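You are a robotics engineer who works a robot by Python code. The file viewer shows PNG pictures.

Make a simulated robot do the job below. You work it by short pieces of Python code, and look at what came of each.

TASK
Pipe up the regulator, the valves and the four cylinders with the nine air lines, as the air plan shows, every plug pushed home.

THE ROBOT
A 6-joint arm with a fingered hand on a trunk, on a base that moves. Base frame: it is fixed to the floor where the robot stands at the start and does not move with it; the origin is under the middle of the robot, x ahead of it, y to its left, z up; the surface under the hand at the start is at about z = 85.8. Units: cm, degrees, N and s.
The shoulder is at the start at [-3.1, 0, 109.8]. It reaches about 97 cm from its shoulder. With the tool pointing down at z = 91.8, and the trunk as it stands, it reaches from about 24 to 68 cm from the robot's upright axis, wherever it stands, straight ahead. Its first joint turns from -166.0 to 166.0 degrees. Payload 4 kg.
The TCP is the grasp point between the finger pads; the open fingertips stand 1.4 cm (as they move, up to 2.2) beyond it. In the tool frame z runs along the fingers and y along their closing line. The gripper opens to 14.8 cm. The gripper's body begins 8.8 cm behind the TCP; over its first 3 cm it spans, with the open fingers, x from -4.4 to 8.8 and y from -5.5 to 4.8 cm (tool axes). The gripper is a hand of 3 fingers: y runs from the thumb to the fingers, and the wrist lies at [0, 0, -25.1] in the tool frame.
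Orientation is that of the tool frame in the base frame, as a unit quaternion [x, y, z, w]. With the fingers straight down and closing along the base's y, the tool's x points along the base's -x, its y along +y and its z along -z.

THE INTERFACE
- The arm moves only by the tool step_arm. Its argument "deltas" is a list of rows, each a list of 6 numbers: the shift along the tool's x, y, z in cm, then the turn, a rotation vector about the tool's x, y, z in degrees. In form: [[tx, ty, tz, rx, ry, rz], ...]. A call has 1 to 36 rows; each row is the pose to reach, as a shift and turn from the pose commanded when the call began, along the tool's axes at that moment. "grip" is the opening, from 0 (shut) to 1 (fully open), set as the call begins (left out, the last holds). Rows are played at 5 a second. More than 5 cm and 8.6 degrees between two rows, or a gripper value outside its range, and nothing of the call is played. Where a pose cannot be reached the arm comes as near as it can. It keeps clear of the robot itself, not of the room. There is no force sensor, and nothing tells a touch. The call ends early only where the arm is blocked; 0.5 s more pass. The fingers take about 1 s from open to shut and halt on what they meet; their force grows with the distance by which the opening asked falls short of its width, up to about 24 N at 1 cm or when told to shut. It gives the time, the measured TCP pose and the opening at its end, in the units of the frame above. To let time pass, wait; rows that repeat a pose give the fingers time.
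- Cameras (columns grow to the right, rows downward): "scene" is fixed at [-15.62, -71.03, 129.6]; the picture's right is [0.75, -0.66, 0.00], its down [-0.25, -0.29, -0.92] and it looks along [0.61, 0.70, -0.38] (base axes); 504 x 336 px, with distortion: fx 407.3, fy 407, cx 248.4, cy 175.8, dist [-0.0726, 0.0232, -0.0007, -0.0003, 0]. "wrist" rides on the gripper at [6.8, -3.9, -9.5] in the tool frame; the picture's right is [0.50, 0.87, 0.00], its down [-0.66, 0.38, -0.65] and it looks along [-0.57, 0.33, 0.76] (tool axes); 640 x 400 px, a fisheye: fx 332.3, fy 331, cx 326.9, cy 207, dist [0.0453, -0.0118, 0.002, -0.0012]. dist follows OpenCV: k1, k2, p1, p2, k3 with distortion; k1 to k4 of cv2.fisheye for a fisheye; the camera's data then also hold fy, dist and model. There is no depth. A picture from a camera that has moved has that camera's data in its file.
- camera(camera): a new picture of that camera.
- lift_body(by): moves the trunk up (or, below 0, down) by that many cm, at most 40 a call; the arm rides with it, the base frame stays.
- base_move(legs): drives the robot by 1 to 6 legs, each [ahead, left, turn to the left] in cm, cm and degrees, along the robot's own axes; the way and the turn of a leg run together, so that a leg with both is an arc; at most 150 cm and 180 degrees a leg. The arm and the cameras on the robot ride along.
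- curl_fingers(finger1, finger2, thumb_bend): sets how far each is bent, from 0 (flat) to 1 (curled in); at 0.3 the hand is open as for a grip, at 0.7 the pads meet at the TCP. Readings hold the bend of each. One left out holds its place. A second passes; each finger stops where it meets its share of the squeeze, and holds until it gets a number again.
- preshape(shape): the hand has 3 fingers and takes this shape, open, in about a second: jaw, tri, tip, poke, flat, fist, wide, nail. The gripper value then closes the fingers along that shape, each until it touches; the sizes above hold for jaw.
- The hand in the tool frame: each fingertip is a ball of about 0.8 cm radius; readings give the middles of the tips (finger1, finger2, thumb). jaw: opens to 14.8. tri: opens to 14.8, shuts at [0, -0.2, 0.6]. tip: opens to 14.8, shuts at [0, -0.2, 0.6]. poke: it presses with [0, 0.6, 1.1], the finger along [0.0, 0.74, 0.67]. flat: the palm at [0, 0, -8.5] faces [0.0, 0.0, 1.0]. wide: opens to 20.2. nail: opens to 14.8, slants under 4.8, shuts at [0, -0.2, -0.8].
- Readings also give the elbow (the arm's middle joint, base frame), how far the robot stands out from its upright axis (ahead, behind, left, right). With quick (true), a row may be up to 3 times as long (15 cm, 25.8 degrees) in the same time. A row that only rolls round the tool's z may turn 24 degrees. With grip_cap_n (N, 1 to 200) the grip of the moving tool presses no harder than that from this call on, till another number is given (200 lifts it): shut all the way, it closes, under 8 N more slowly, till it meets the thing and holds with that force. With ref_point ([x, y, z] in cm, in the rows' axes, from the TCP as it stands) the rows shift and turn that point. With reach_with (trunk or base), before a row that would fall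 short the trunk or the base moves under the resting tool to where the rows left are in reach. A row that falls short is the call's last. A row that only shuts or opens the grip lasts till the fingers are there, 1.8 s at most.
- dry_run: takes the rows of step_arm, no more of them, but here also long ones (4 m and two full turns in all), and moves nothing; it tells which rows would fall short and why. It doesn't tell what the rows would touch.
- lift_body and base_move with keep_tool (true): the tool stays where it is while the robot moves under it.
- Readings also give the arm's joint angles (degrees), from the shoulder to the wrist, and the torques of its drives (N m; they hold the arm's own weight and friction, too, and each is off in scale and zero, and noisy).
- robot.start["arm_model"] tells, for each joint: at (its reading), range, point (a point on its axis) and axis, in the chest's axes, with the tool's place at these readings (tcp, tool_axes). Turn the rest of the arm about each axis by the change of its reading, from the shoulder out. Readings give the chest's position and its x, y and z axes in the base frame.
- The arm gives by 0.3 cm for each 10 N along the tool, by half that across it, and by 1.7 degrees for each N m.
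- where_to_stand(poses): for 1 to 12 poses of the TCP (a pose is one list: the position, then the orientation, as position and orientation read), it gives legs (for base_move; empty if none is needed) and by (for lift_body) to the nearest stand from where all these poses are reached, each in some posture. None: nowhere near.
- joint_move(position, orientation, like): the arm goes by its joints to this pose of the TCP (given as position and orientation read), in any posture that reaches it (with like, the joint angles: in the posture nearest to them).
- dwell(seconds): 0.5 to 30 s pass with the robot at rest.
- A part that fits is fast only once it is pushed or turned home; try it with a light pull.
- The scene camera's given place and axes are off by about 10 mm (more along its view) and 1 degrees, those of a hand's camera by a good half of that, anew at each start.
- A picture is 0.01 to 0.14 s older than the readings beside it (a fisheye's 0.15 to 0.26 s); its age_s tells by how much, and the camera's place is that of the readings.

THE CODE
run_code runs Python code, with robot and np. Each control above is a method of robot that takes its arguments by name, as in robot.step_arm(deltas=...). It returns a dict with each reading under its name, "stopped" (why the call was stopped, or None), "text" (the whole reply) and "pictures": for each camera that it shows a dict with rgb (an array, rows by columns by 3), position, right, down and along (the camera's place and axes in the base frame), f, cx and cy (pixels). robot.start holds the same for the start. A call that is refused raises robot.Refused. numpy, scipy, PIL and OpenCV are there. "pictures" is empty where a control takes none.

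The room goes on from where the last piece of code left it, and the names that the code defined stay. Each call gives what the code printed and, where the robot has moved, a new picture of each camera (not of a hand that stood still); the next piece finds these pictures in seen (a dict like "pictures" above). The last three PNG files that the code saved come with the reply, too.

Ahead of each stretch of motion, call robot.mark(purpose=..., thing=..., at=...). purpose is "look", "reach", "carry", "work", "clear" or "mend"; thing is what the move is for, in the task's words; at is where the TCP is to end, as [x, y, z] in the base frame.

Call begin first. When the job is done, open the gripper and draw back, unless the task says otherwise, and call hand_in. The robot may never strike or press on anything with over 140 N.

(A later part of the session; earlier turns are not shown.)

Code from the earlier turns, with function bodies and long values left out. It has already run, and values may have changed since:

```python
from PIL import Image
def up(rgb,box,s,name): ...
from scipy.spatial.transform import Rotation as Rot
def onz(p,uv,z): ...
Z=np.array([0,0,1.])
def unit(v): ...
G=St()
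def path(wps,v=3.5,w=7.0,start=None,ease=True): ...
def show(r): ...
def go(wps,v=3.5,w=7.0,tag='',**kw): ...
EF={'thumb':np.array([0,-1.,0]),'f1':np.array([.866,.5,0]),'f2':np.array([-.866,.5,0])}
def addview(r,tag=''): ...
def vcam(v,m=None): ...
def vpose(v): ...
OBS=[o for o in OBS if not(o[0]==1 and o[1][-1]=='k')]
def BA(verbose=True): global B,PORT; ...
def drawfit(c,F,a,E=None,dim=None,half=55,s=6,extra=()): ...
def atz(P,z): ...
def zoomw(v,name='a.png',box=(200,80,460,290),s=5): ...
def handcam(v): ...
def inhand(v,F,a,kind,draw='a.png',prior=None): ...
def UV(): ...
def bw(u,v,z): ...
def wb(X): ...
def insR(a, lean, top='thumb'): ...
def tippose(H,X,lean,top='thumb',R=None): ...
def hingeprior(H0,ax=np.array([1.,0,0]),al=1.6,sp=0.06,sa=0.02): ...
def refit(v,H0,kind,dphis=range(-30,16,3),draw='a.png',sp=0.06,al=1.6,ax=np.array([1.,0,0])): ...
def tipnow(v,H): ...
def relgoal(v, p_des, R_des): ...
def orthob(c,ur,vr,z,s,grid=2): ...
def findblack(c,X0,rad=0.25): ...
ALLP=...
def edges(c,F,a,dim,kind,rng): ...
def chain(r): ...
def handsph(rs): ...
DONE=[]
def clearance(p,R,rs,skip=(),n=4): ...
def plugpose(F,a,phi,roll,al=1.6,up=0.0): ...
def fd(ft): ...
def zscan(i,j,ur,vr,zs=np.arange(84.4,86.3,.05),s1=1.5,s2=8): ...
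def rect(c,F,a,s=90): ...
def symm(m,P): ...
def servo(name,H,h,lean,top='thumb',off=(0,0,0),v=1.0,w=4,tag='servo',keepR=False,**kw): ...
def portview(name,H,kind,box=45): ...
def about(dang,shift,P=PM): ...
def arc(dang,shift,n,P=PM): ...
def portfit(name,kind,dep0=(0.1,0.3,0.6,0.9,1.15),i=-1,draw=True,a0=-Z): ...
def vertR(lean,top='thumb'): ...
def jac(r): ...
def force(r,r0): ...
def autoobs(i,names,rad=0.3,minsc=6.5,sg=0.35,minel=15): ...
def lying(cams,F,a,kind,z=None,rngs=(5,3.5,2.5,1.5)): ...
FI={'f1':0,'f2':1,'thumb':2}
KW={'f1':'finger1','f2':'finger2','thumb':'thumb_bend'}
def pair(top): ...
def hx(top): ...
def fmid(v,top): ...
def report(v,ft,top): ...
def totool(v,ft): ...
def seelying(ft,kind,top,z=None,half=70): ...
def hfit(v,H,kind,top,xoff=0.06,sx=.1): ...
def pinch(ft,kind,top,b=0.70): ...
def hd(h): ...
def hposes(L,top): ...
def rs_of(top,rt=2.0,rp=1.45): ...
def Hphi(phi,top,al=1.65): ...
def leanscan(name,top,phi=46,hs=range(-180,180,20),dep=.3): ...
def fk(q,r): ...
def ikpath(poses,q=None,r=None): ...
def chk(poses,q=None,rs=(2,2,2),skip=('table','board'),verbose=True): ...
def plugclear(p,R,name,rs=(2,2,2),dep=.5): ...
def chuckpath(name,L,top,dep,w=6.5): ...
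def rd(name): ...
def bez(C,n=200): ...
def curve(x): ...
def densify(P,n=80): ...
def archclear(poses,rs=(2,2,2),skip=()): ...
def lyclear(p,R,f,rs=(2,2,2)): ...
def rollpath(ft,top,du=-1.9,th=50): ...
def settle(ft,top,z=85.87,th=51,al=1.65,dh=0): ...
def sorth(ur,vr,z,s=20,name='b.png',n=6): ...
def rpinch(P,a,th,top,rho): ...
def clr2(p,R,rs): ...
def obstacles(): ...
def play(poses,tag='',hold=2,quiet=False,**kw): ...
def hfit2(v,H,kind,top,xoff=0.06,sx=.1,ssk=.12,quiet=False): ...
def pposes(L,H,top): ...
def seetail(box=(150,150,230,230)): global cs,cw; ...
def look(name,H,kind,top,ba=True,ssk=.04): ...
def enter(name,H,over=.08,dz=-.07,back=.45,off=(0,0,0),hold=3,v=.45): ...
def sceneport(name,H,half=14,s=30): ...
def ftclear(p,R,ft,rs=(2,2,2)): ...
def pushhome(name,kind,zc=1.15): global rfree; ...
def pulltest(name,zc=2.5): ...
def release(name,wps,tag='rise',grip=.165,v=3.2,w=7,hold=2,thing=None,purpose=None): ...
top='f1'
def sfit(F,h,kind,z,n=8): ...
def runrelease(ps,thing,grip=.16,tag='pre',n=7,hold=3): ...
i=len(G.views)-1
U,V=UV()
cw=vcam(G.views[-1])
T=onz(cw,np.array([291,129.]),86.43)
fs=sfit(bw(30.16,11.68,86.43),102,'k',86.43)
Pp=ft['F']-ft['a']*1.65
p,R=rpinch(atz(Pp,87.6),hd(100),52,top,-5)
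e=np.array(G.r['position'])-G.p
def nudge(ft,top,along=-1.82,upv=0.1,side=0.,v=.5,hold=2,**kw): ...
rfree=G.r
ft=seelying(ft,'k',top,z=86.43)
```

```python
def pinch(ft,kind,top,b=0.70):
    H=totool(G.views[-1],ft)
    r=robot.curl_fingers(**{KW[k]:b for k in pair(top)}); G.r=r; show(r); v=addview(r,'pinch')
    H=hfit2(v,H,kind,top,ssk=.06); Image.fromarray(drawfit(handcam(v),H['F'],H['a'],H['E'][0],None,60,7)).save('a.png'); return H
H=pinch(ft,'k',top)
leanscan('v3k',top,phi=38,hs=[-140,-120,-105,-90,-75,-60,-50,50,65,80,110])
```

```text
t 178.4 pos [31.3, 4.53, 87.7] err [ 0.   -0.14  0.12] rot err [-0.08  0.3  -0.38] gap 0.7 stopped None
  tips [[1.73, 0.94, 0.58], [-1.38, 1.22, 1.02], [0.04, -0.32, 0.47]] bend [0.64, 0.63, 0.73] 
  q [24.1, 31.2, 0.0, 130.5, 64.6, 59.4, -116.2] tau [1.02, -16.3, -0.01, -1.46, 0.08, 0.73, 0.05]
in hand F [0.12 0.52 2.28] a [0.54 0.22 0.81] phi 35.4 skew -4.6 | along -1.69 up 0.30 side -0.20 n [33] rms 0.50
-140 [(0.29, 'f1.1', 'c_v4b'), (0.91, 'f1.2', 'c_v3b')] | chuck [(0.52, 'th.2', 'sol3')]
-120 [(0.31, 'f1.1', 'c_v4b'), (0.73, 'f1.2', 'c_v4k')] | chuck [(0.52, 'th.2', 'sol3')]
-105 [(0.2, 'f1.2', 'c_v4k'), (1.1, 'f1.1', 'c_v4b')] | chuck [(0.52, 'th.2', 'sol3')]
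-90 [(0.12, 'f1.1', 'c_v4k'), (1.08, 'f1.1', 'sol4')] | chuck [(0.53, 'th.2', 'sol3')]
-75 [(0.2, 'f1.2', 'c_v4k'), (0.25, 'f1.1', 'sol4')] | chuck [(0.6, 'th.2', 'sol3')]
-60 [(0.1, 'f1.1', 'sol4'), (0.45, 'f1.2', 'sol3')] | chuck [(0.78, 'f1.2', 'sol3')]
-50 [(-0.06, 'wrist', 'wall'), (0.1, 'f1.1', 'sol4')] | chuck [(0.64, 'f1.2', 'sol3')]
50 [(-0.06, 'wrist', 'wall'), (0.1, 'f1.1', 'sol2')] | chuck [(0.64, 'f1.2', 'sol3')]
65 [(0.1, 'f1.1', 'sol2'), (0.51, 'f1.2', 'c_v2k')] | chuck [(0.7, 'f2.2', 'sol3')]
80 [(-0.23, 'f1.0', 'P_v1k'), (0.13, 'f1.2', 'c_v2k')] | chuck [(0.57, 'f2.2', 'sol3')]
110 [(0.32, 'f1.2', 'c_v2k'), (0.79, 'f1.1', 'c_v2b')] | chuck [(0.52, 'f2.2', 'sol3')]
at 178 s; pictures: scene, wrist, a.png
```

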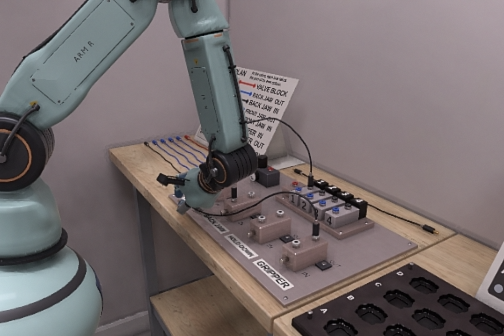

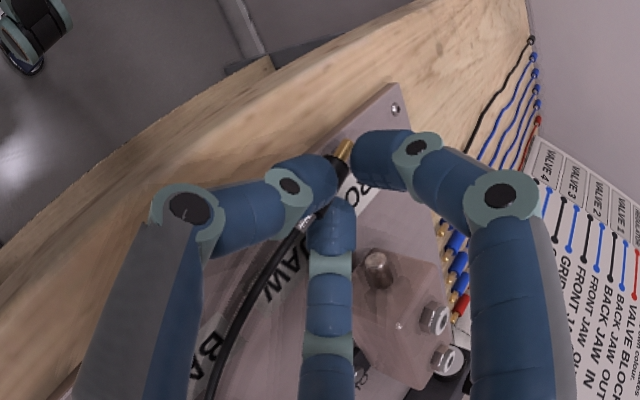

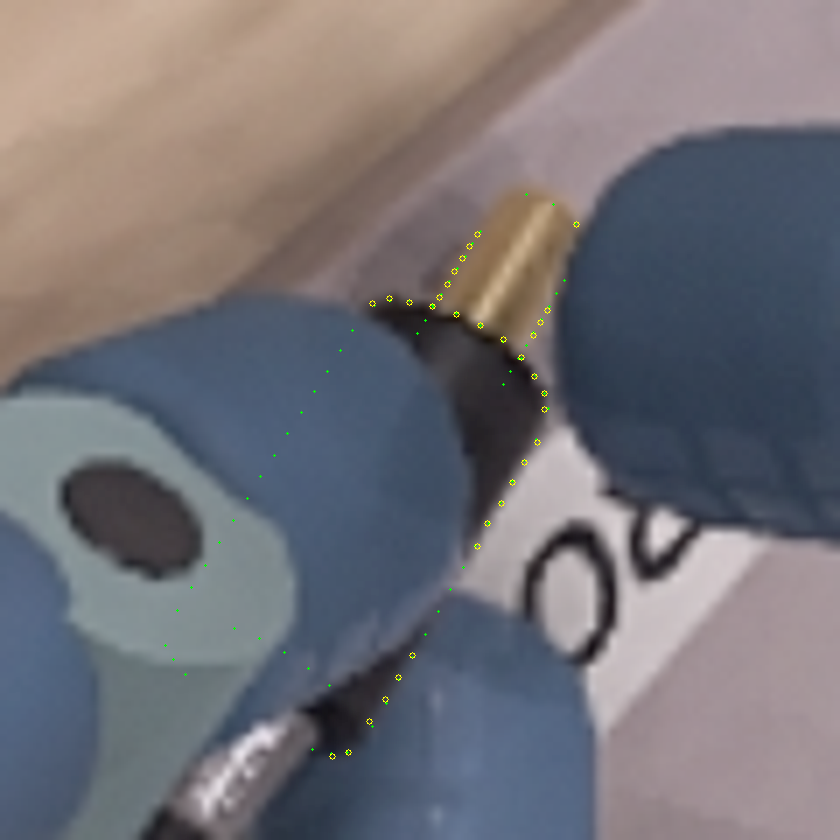

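```python
p,R=vpose(G.views[-1]); f0=dict(F=p+R.apply(H['F']),a=unit(atz(R.apply(H['a']),0))); print(wb(f0['F']))
r=robot.curl_fingers(finger2=.62,thumb_bend=.645); G.r=r; show(r); addview(r,'open')
ft=seelying(f0,'k',top,z=86.43)
```

```text
[30.26 11.84 86.56]
t 179.7 pos [31.43, 4.59, 87.72] err [ 0.13 -0.08  0.14] rot err [ 0.04  0.44 -0.2 ] gap 1.9 stopped None
  tips [[1.73, 0.94, 0.58], [-1.99, 1.23, 0.66], [0.07, -1.98, 0.56]] bend [0.64, 0.61, 0.64] 
  q [24.1, 31.1, 0.0, 130.6, 64.6, 59.5, -116.3] tau [1.75, -16.03, -0.3, -1.53, 0.06, 0.04, 0.05]
lying [30.02 11.75 86.36] heading 112.9 phi 38.4 skew -13.2 | along -2.06 up 0.16 side 0.40 n [59] rms 0.64
at 180 s; pictures: scene, wrist, a.png
```

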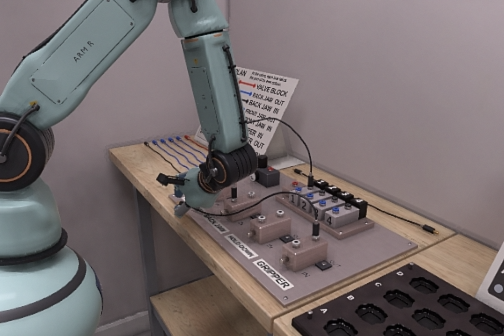

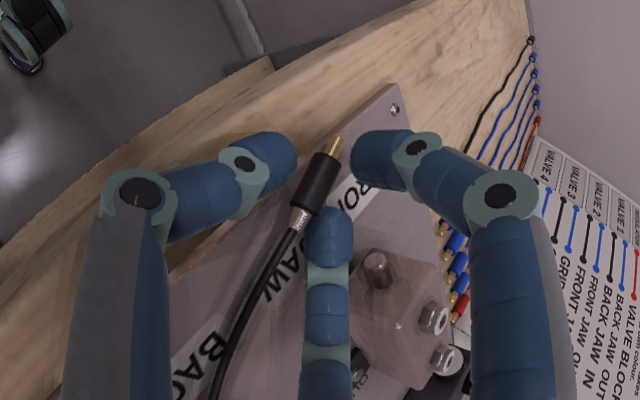

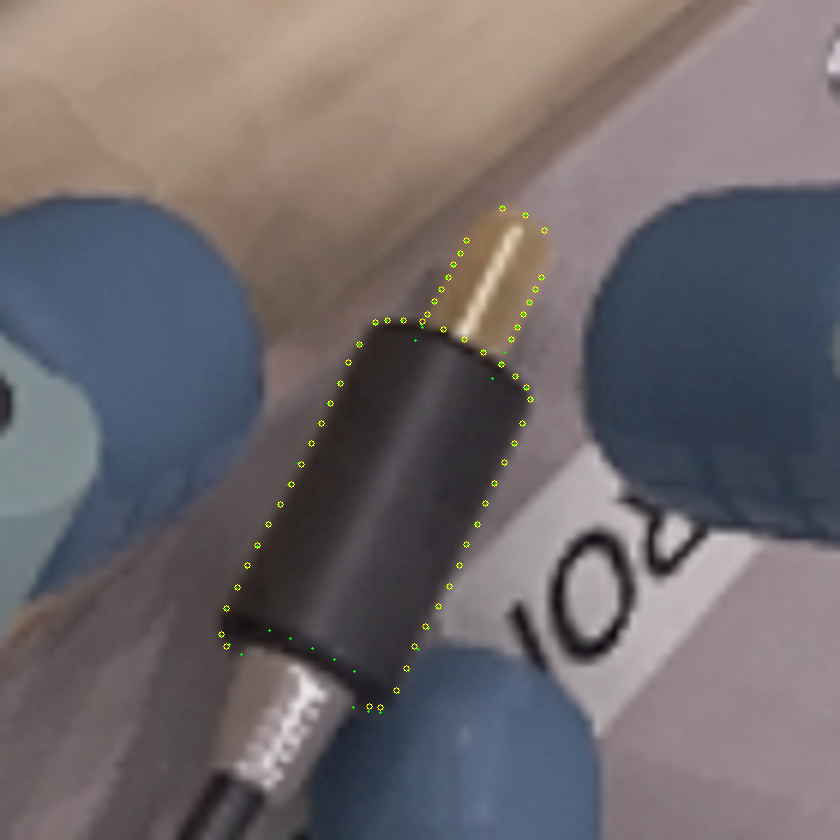

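```python
Pp=ft['F']-ft['a']*1.62; print(wb(Pp))
for h in (102,105,108):
    for rho in (-4,-7):
        p,R=rpinch(atz(Pp,86.75),hd(h),51,top,rho); print(h,rho,clearance(p,R,(1.85,1.85,1.85),('table','board'),2),clr2(p,R,(1.85,1.85,1.85)))
```

```text
[30.65 10.26 86.38]
102 -4 [(0.16, 'f2.2', 'FJrod'), (0.59, 'f2.1', 'FJ')]  0.09 th.2 |  0.69 th.2
102 -7 [(0.15, 'f2.2', 'FJrod'), (0.65, 'f2.1', 'FJ')]  0.01 th.2 |  0.55 th.1
105 -4 [(0.02, 'f2.2', 'FJrod'), (0.37, 'f2.1', 'FJ')]  0.07 th.2 |  0.69 th.2
105 -7 [(0.01, 'f2.2', 'FJrod'), (0.43, 'f2.1', 'FJ')] -0.00 th.2 |  0.55 th.1
108 -4 [(-0.14, 'f2.1', 'FJrod'), (-0.05, 'palm', 'P_BJin')]  0.06 th.2 |  0.69 th.2
108 -7 [(-0.13, 'f2.1', 'FJrod'), (0.22, 'f2.1', 'FJ')] -0.02 th.2 |  0.55 th.1
at 180 s; pictures: none, as the robot has not moved
```

```python
p,R=rpinch(atz(Pp,86.76),hd(102),51,top,-4); e=np.array(G.r['position'])-G.p
r=go([(p-e*.7,R)],v=.4,w=3,tag='settle',grip=0.152,hold=4); ft=seelying(ft,'k',top,z=86.43)
```

```text
t 181.2 pos [31.68, 5.17, 87.69] err [-0.08  0.05  0.03] rot err [ 0.22  0.06 -0.12] gap 2.27 stopped None
  tips [[1.64, 0.98, 0.58], [-1.66, 0.98, 0.59], [0.02, -1.93, 0.61]] bend [0.64, 0.64, 0.64] 
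  q [22.4, 31.1, 0.0, 128.9, 62.5, 59.3, -113.7] tau [1.17, -16.37, 0.13, -2.04, 0.16, 0.69, 0.04]
lying [30.19 12.1  86.32] heading 108.7 phi 38.4 skew -6.9 | along -1.94 up 0.21 side 0.19 n [58] rms 0.74
at 181 s; pictures: scene, wrist, a.png
```

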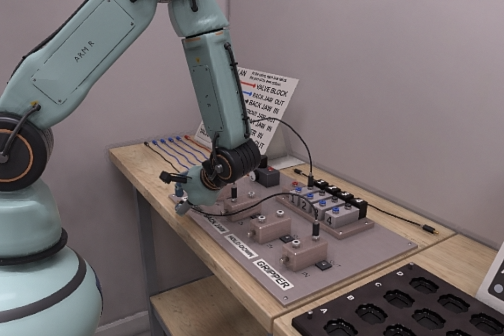

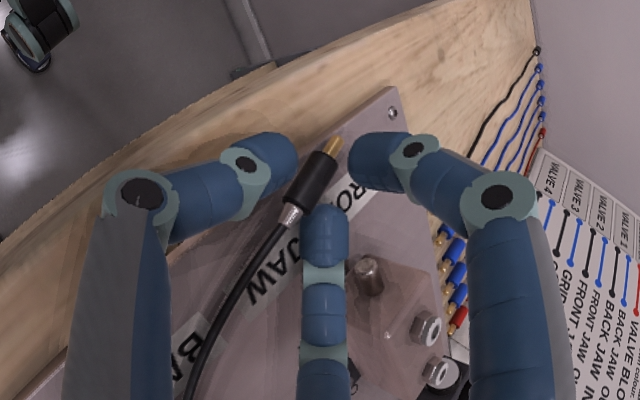

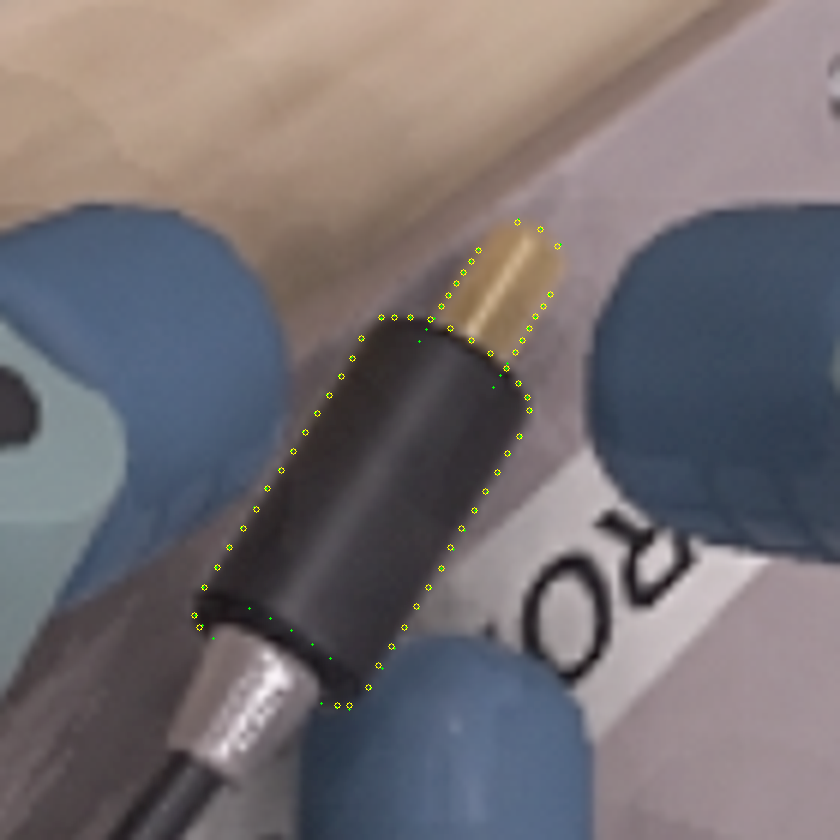

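```python
H=pinch(ft,'k',top); v=G.views[-1]; print(np.linalg.norm(v['tips'][1]-v['tips'][2]))
```

```text
t 182.4 pos [31.66, 5.03, 87.78] err [-0.1  -0.09  0.12] rot err [ 0.17 -0.03 -0.17] gap 0.59 stopped None
  tips [[1.64, 0.98, 0.58], [-1.46, 1.14, 1.1], [-0.03, -0.32, 0.4]] bend [0.64, 0.62, 0.72] 
  q [22.5, 31.0, 0.0, 128.9, 62.4, 59.4, -113.7] tau [0.95, -15.82, -0.17, -2.02, 0.25, 0.09, 0.03]
in hand F [0.09 0.4  2.36] a [0.54 0.17 0.82] phi 33.9 skew -6.9 | along -1.77 up 0.30 side -0.21 n [25] rms 0.56
2.160208323287363
at 182 s; pictures: scene, wrist, a.png
```

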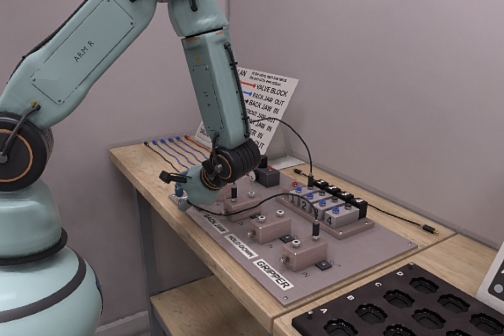

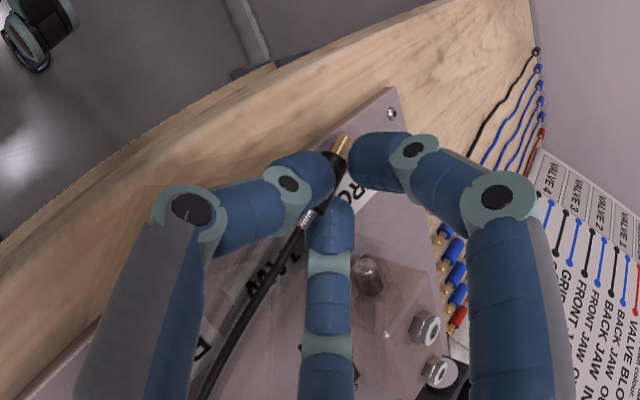

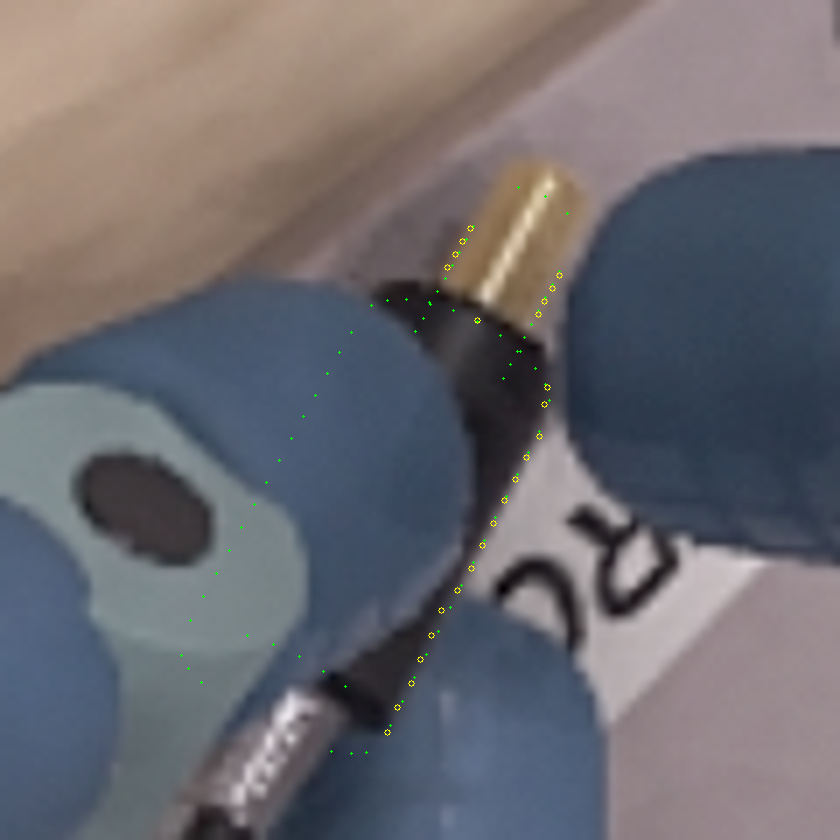

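```python
for i in (48,49,50,51,52,56):
    vv=G.views[i]; print(i,vv['tag'],vv['r']['bend'],vv['tips'].tolist(),vv['r']['finger_gap'],np.round(wb(vv['p']),2),vv['r']['joint torques'])
Image.fromarray(np.hstack([zoomw(G.views[j],None,(240,110,400,270),5) for j in (49,50)])).save('a.png')
Image.fromarray(np.hstack([zoomw(G.views[j],None,(240,110,400,270),5) for j in (-2,-1)])).save('b.png')
H['al']=1.95; H=hfit2(G.views[-1],H,'k',top,ssk=.06)
```

```text
48 pre [0.64, 0.63, 0.63] [[1.67, 1.0, 0.54], [-1.64, 1.01, 0.57], [0.07, -2.02, 0.59]] 2.5 [31.75 32.28 89.24] [-0.14, -19.28, 0.1, -3.11, 0.36, 0.59, 0.01]
49 d [0.64, 0.64, 0.63] [[1.67, 1.0, 0.54], [-1.64, 1.01, 0.57], [-0.04, -1.87, 0.49]] 2.48 [31.55 33.04 87.01] [0.23, -16.49, -0.04, -3.04, -0.08, -0.54, 0.04]
50 pinch [0.64, 0.65, 0.7] [[1.67, 1.0, 0.54], [-1.19, 0.8, 1.04], [0.01, -1.27, 0.72]] 1.33 [31.5  33.04 86.9 ] [-1.19, -16.5, -0.02, -2.11, -0.1, -0.06, 0.04]
51 carry [0.64, 0.65, 0.7] [[1.67, 1.0, 0.54], [-1.07, 0.57, 1.0], [0.0, -1.36, 0.91]] 1.42 [50.97 -1.87 99.9 ] [0.73, -19.54, -0.16, -6.79, 0.09, -0.06, -0.03]
52 hover v1k [0.64, 0.65, 0.7] [[1.67, 1.0, 0.54], [-1.07, 0.57, 1.0], [0.0, -1.36, 0.91]] 1.42 [56.22 -5.53 95.4 ] [1.63, -21.91, -0.03, -6.65, 0.43, 0.16, 0.05]
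56 in [0.64, 0.65, 0.7] [[1.67, 1.0, 0.54], [-1.19, 0.5, 0.94], [0.0, -1.36, 0.91]] 1.44 [56.45 -5.52 93.57] [1.26, -19.5, -0.08, -4.75, 0.0, -0.18, 0.0]
in hand F [0.24 0.39 2.39] a [0.6  0.16 0.79] phi 37.0 skew -9.3 | along -1.87 up 0.32 side -0.21 n [40] rms 0.51
at 182 s; pictures: a.png, b.png
```

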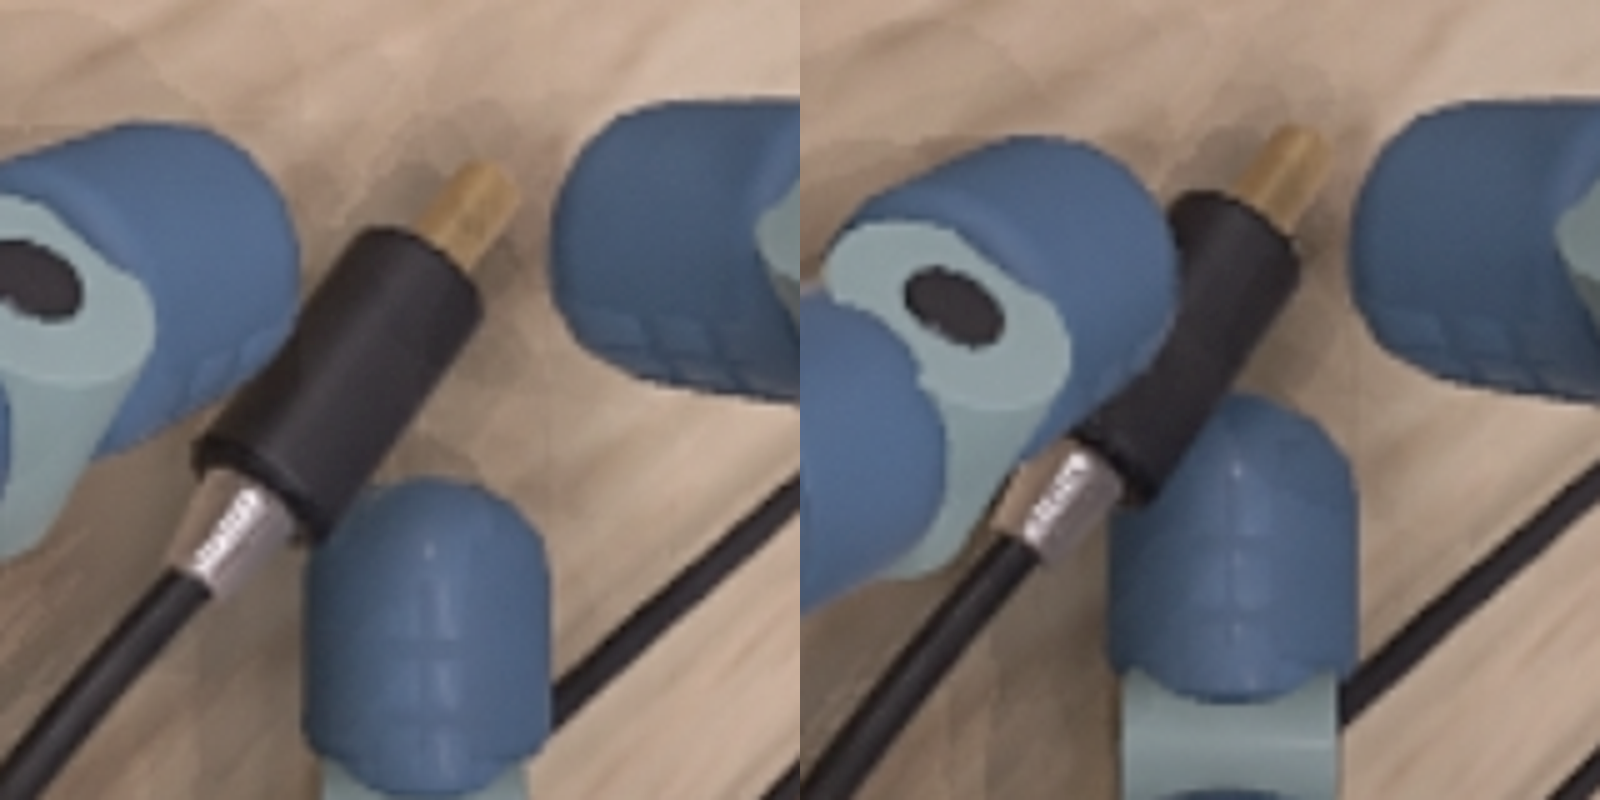

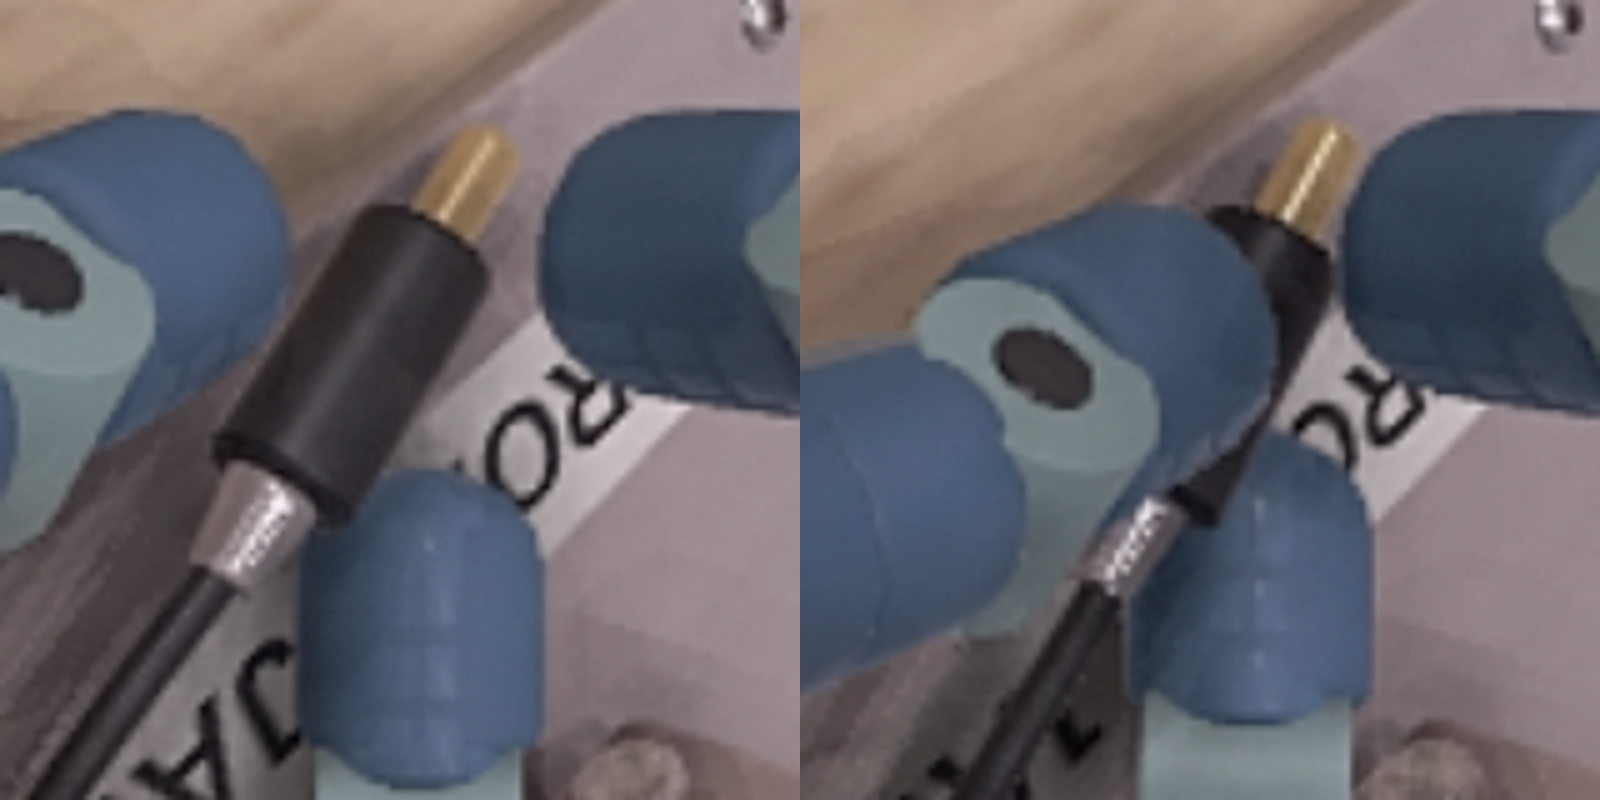

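```python
wps=pposes([(30.5,9.6,89,102,50),(30.5,6,94,100,40),(31.5,-1,100.5,90,18),(33.5,-7,105,70,2)],H,top)
ps=path(wps,v=2.2,w=6); Q=chk(ps,rs=rs_of(top)); print(archclear(ps))
robot.mark(purpose='carry',thing='black air line plug to valve 3',at=tippose(H,PORT['v3k']+Z*1.3,hd(-80),top)[0].tolist())
r=play(ps,tag='carry',hold=2); H=hfit2(G.views[-1],H,'k',top,ssk=.06); Image.fromarray(drawfit(handcam(G.views[-1]),H['F'],H['a'],H['E'][0],None,60,7)).save('a.png'); up(G.views[-1]['s']['rgb'],(140,60,400,300),4,'c.png')
```

```text
rows 14 end q [ 22.  -5.   0. 120.   6.  57. -26.] min margin [138.  78.  99.  17. 104.  54.  62.] min q6 54 max step 8 err 0.00 clear ((0.81, 'f2.1', 'FJrod'), 0)
[(1.1, 'palm', 'K1', 0)]
t 185.7 pos [31.67, -11.83, 105.95] err [-0.05 -0.07 -0.16] rot err [ 0.13  0.1  -0.12] gap 0.59 stopped None
  tips [[1.64, 0.98, 0.58], [-1.63, 1.07, 1.06], [-0.03, -0.32, 0.4]] bend [0.64, 0.62, 0.72] 
  q [22.3, -5.2, 0.0, 120.5, 6.4, 56.7, -25.8] tau [0.2, -9.6, -0.26, -6.83, -0.12, 0.0, 0.05]
in hand F [0.21 0.45 2.31] a [0.62 0.21 0.76] phi 40.2 skew -7.5 | along -1.85 up 0.31 side -0.21 n [28] rms 0.49
at 186 s; pictures: scene, wrist, a.png, c.png
```

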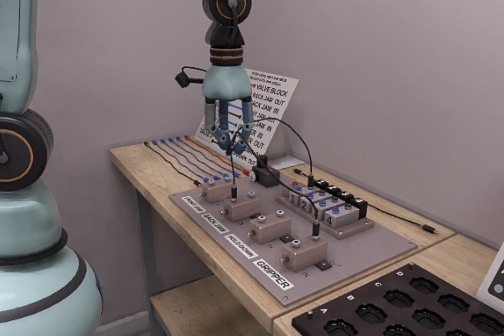

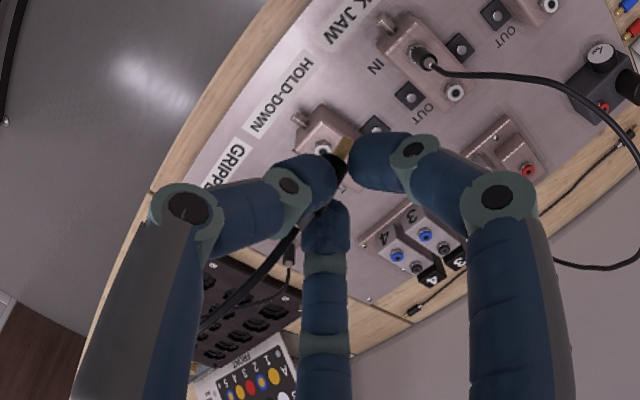

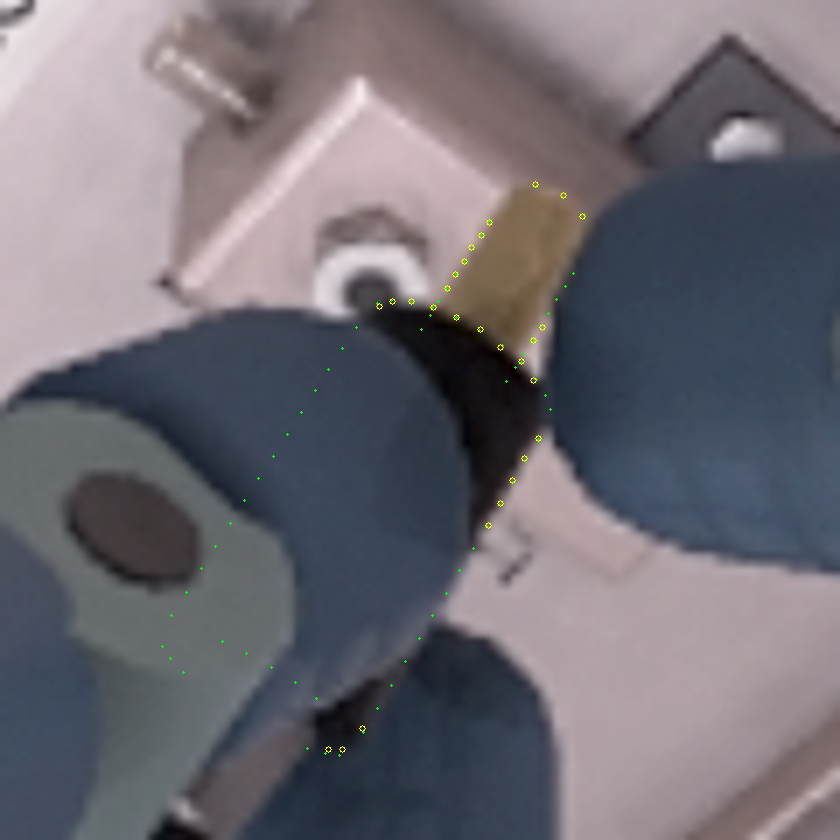

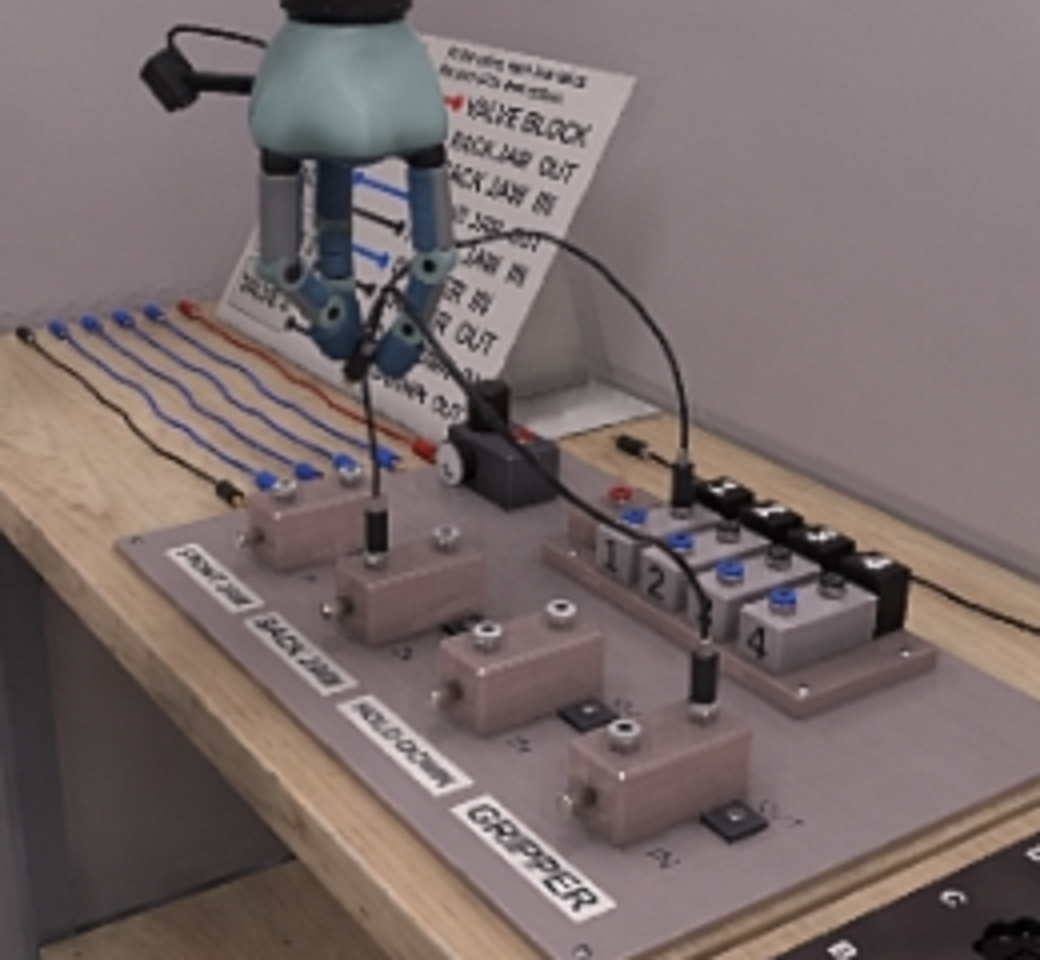

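```python
def piv(H,top,d):
    v=G.views[-1]; tp=[v['tips'][FI[k]] for k in pair(top)]; h=unit(tp[0]-tp[1]); h*=np.sign(h@hx(top)); m=fmid(v,top); Rp=Rot.from_rotvec(h*np.radians(d))
    if (Rp.apply(H['a'])-H['a'])@unit(EF[top])*d<0: Rp=Rp.inv()
    return dict(H,F=m+Rp.apply(H['F']-m),a=Rp.apply(H['a']))
def rsnow(): return np.linalg.norm(G.views[-1]['tips'][:,:2],axis=1)
def leanscan2(name,H,top,hs,dps=(0,5),dep=.45):
    for h in hs:
        o=[]
        for dp in dps:
            p,R=tippose(piv(H,top,dp),PORT[name]-Z*dep,hd(h),top); o.append(clearance(p,R,rsnow(),skip=('c_'+name,),n=2))
        q=ikpath(path([(p,R)],v=3,w=8))[-1] if False else None
        print(h,*o,'| chuck',clearance(PORT[name]+Z*1.95,vertR(hd(h),top),[2.0]*3,skip=('c_'+name,),n=1),'arch',archclear([(p,R)],rsnow())[0][:3])
leanscan2('v3k',H,top,range(-150,-45,10))
```

```text
-150 [(0.27, 'f1.1', 'c_v4b'), (1.04, 'f1.2', 'c_v3b')] [(0.1, 'f1.1', 'c_v4b'), (0.84, 'f1.1', 'V4')] | chuck [(0.48, 'th.2', 'sol3')] arch (5.8, 'f2.1', 'K1')
-140 [(0.1, 'f1.1', 'c_v4b'), (1.11, 'f1.2', 'c_v4k')] [(-0.15, 'f1.1', 'c_v4b'), (0.84, 'f1.1', 'V4')] | chuck [(0.47, 'th.2', 'sol3')] arch (6.2, 'f2.1', 'K1')
-130 [(0.34, 'f1.1', 'c_v4b'), (0.65, 'f1.2', 'c_v4k')] [(0.12, 'f1.1', 'c_v4b'), (0.53, 'f1.2', 'c_v4k')] | chuck [(0.47, 'th.2', 'sol3')] arch (6.6, 'f2.1', 'K1')
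-120 [(0.29, 'f1.2', 'c_v4k'), (0.84, 'f1.1', 'c_v4b')] [(0.08, 'f1.2', 'c_v4k'), (0.58, 'f1.1', 'c_v4b')] | chuck [(0.47, 'th.2', 'sol3')] arch (7.0, 'f2.2', 'K1')
-110 [(0.09, 'f1.1', 'c_v4k'), (1.14, 'f1.1', 'V4')] [(-0.2, 'f1.1', 'c_v4k'), (0.84, 'f1.1', 'V4')] | chuck [(0.47, 'th.2', 'sol3')] arch (7.2, 'f2.2', 'K1')
-100 [(0.09, 'f1.1', 'c_v4k'), (1.02, 'f1.1', 'sol4')] [(-0.21, 'f1.1', 'c_v4k'), (0.84, 'f1.1', 'V4')] | chuck [(0.47, 'th.2', 'sol3')] arch (7.4, 'f2.2', 'K1')
-90 [(0.11, 'f1.1', 'c_v4k'), (0.43, 'f1.1', 'sol4')] [(-0.2, 'f1.1', 'c_v4k'), (0.27, 'f1.1', 'sol4')] | chuck [(0.48, 'th.2', 'sol3')] arch (7.6, 'f2.2', 'K1')
-80 [(0.08, 'f1.1', 'sol4'), (0.38, 'f1.2', 'c_v4k')] [(-0.18, 'f1.1', 'sol4'), (0.14, 'f1.2', 'c_v4k')] | chuck [(0.5, 'th.2', 'sol3')] arch (7.6, 'th.2', 'K1')
-70 [(0.06, 'f1.1', 'sol4'), (0.2, 'wrist', 'wall')] [(-0.24, 'f1.1', 'sol4'), (0.25, 'f1.2', 'sol3')] | chuck [(0.57, 'th.2', 'sol3')] arch (7.0, 'th.1', 'K1')
-60 [(-2.1, 'wrist', 'wall'), (0.06, 'f1.1', 'sol4')] [(-2.04, 'wrist', 'wall'), (-0.24, 'f1.1', 'sol4')] | chuck [(0.72, 'f1.2', 'sol3')] arch (6.4, 'th.1', 'K1')
-50 [(-4.02, 'wrist', 'wall'), (0.06, 'f1.1', 'sol4')] [(-4.29, 'wrist', 'wall'), (-0.24, 'f1.1', 'sol4')] | chuck [(0.57, 'f1.2', 'sol3')] arch (5.9, 'th.1', 'K1')
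at 186 s; pictures: none, as the robot has not moved
```

```python
L=-122
wps=pposes([(39,-10.5,108,20,0),(46,-11.5,108,-40,0),(52.5,-12,104,-98,-12)],H,top)+[tippose(H,PORT['v3k']+bw(-.6,.2,4.2),hd(L),top),tippose(H,PORT['v3k']+Z*1.5,hd(L),top)]
ps=path(wps,v=2.6,w=8); Q=chk(ps,rs=rsnow()); print(archclear(ps,rsnow()))
if Q[:,6].max()<168:
    r=play(ps,tag='hover v3k',hold=3); H=look('v3k',H,'k',top,ssk=.06); up(G.views[-1]['s']['rgb'],(200,90,420,290),4,'b.png')
```

```text
rows 28 end q [ 38.  44.   0.  73.  48.  74. 129.] min margin [126.  74.  99.  28. 116.  40.  39.] min q6 57 max step 8 err 0.02 clear ((2.16, 'f1.2', 'c_v4k'), 27)
[(6.9, 'f2.2', 'K1', 27)]
t 192.1 pos [53.86, -23.2, 95.44] err [ 0.07 -0.09 -0.1 ] rot err [-0.    0.   -0.21] gap 0.59 stopped None
  tips [[1.64, 0.98, 0.58], [-1.7, 1.04, 1.12], [-0.03, -0.32, 0.4]] bend [0.64, 0.62, 0.73] 
  q [38.1, 44.1, 0.0, 72.4, 47.6, 73.9, 128.9] tau [2.11, -24.56, -0.17, -6.26, 0.48, 0.21, 0.05]
in hand F [0.2  0.51 2.29] a [0.61 0.24 0.75] phi 40.9 skew -5.6 | along -1.85 up 0.25 side -0.22 n [26] rms 0.40
tip-port (u,v,z) [-0.01 -0.01  1.44] axis [-0.04  0.   -1.  ] tilt 2.0
at 192 s; pictures: scene, wrist, c.png, a.png, b.png
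```

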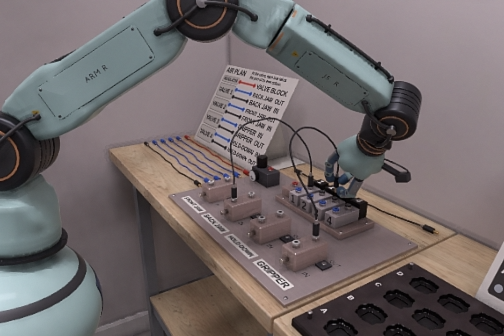

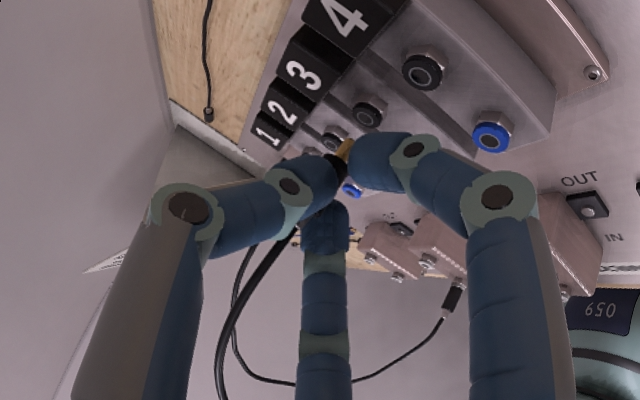

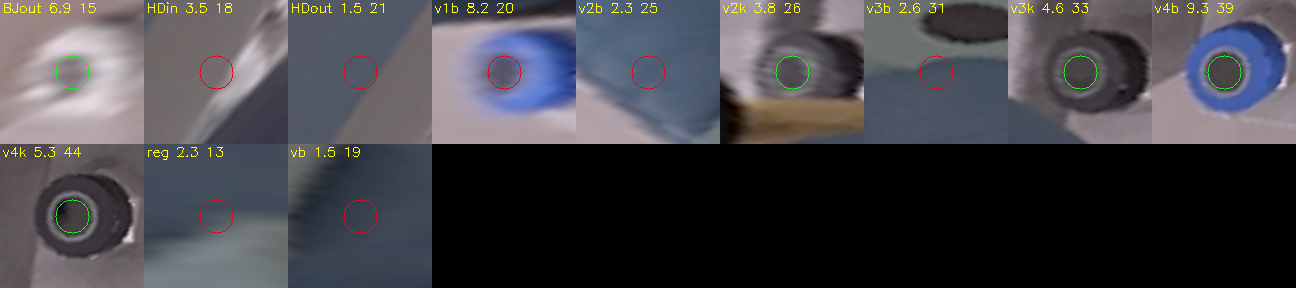

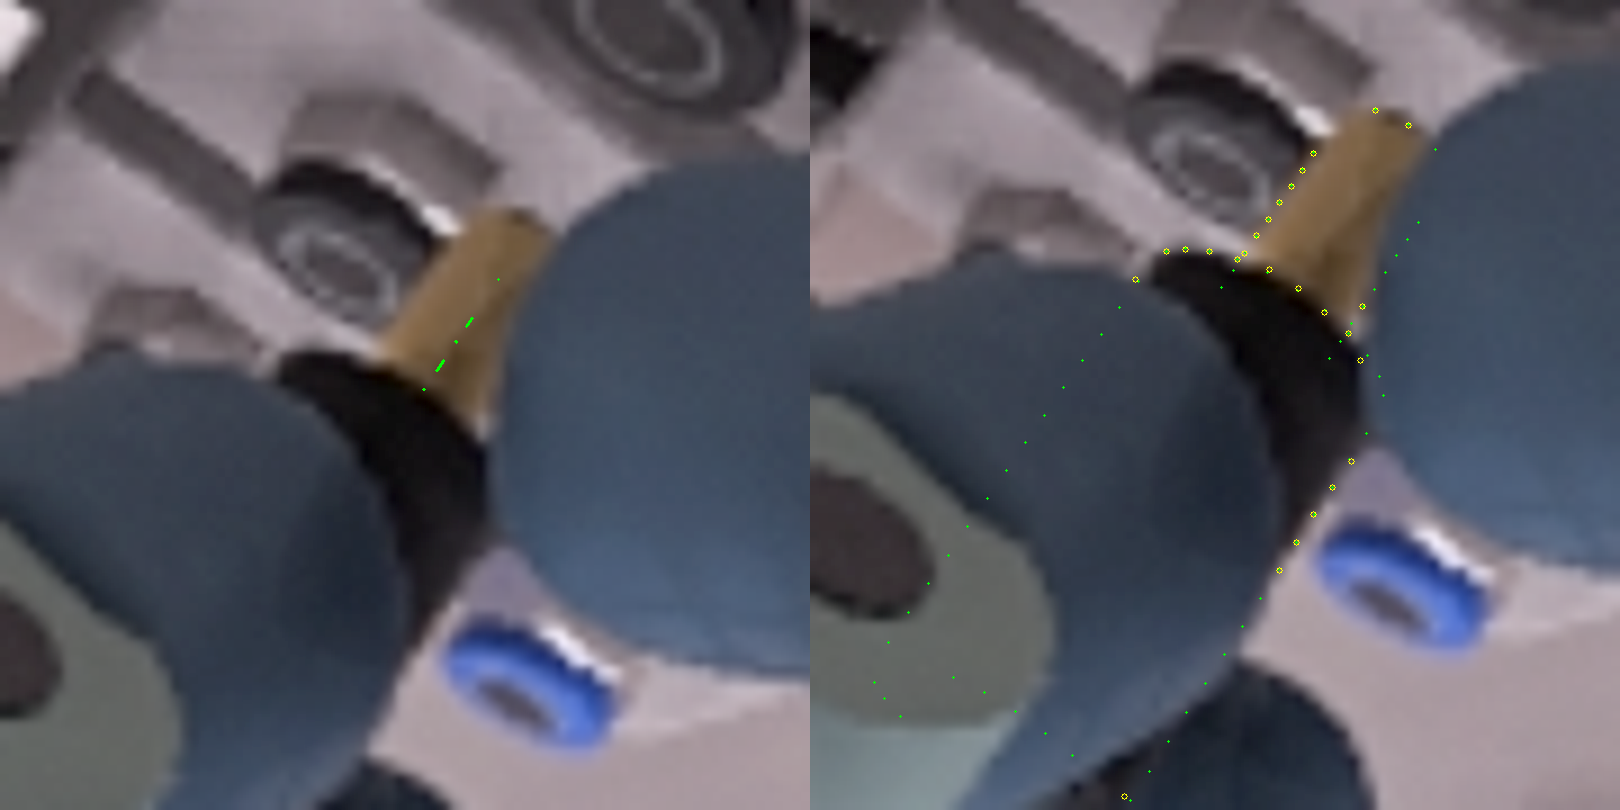

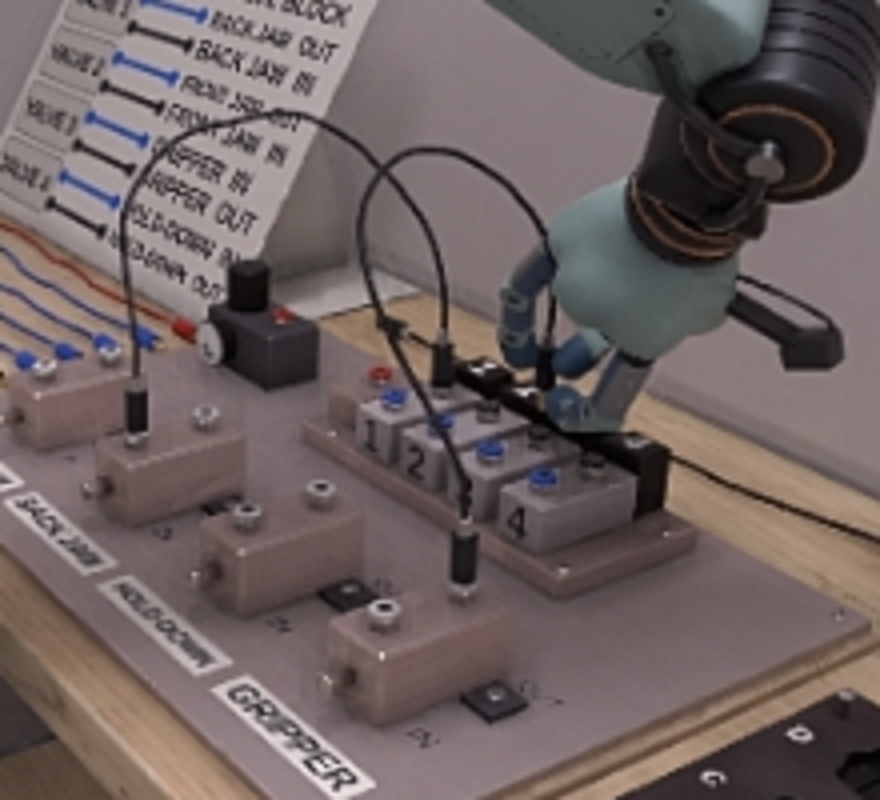

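```python
sceneport('v3k',H,half=18,s=24)
```

```text
at 192 s; pictures: a.png
```

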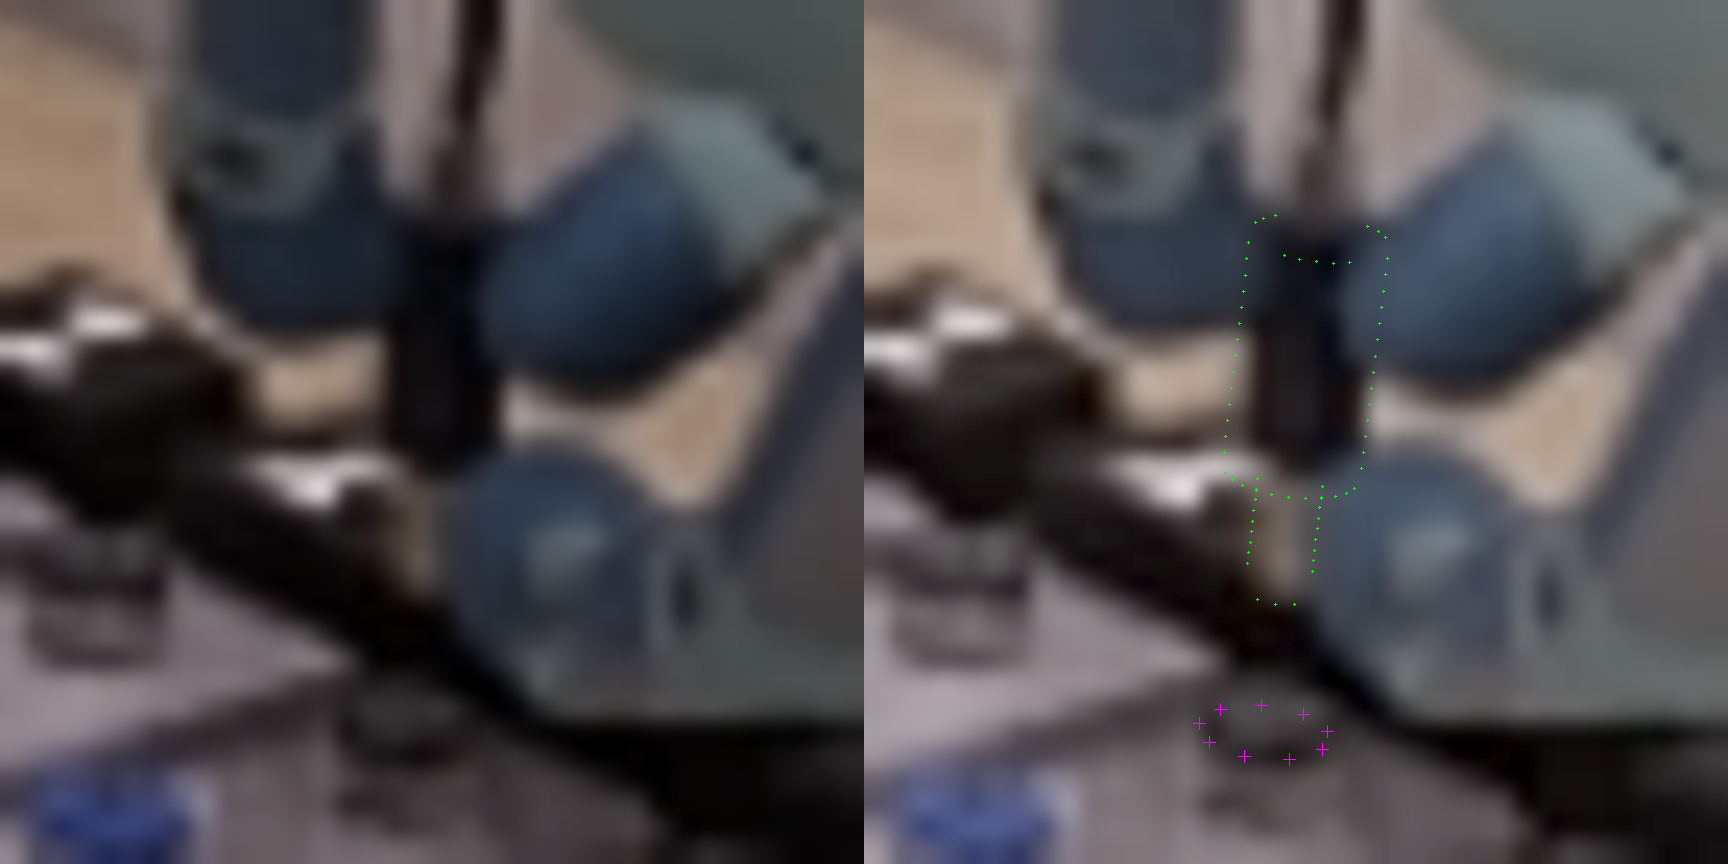

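```python
rfree=G.r
robot.mark(purpose='work',thing='black air line plug into valve 3',at=(G.p-Z*1.9).tolist())
r=enter('v3k',H,over=.1,dz=-.1,back=.35,v=.6); print(force(G.r,rfree)); H=look('v3k',H,'k',top,ssk=.06); zoomw(G.views[-1],'b.png')
```

```text
ray [-0.17  0.86 -0.48]
t 193.6 pos [53.77, -23.09, 93.98] err [-0.03 -0.08  0.03] rot err [-0.    0.   -0.21] gap 0.59 stopped None
  tips [[1.64, 0.98, 0.58], [-1.7, 1.04, 1.12], [-0.03, -0.32, 0.4]] bend [0.64, 0.62, 0.73] 
  q [37.9, 45.1, 0.0, 73.1, 48.0, 72.7, 127.7] tau [1.98, -23.35, -0.07, -6.51, 0.43, 0.24, 0.03]
[-0.02 -0.35  0.71]
in hand F [0.24 0.54 2.24] a [0.64 0.26 0.72] phi 43.9 skew -5.3 | along -1.82 up 0.27 side -0.23 n [23] rms 0.48
tip-port (u,v,z) [-0.18 -0.03 -0.04] axis [-0.06 -0.04 -1.  ] tilt 4.3
at 194 s; pictures: scene, wrist, c.png, a.png, b.png
```

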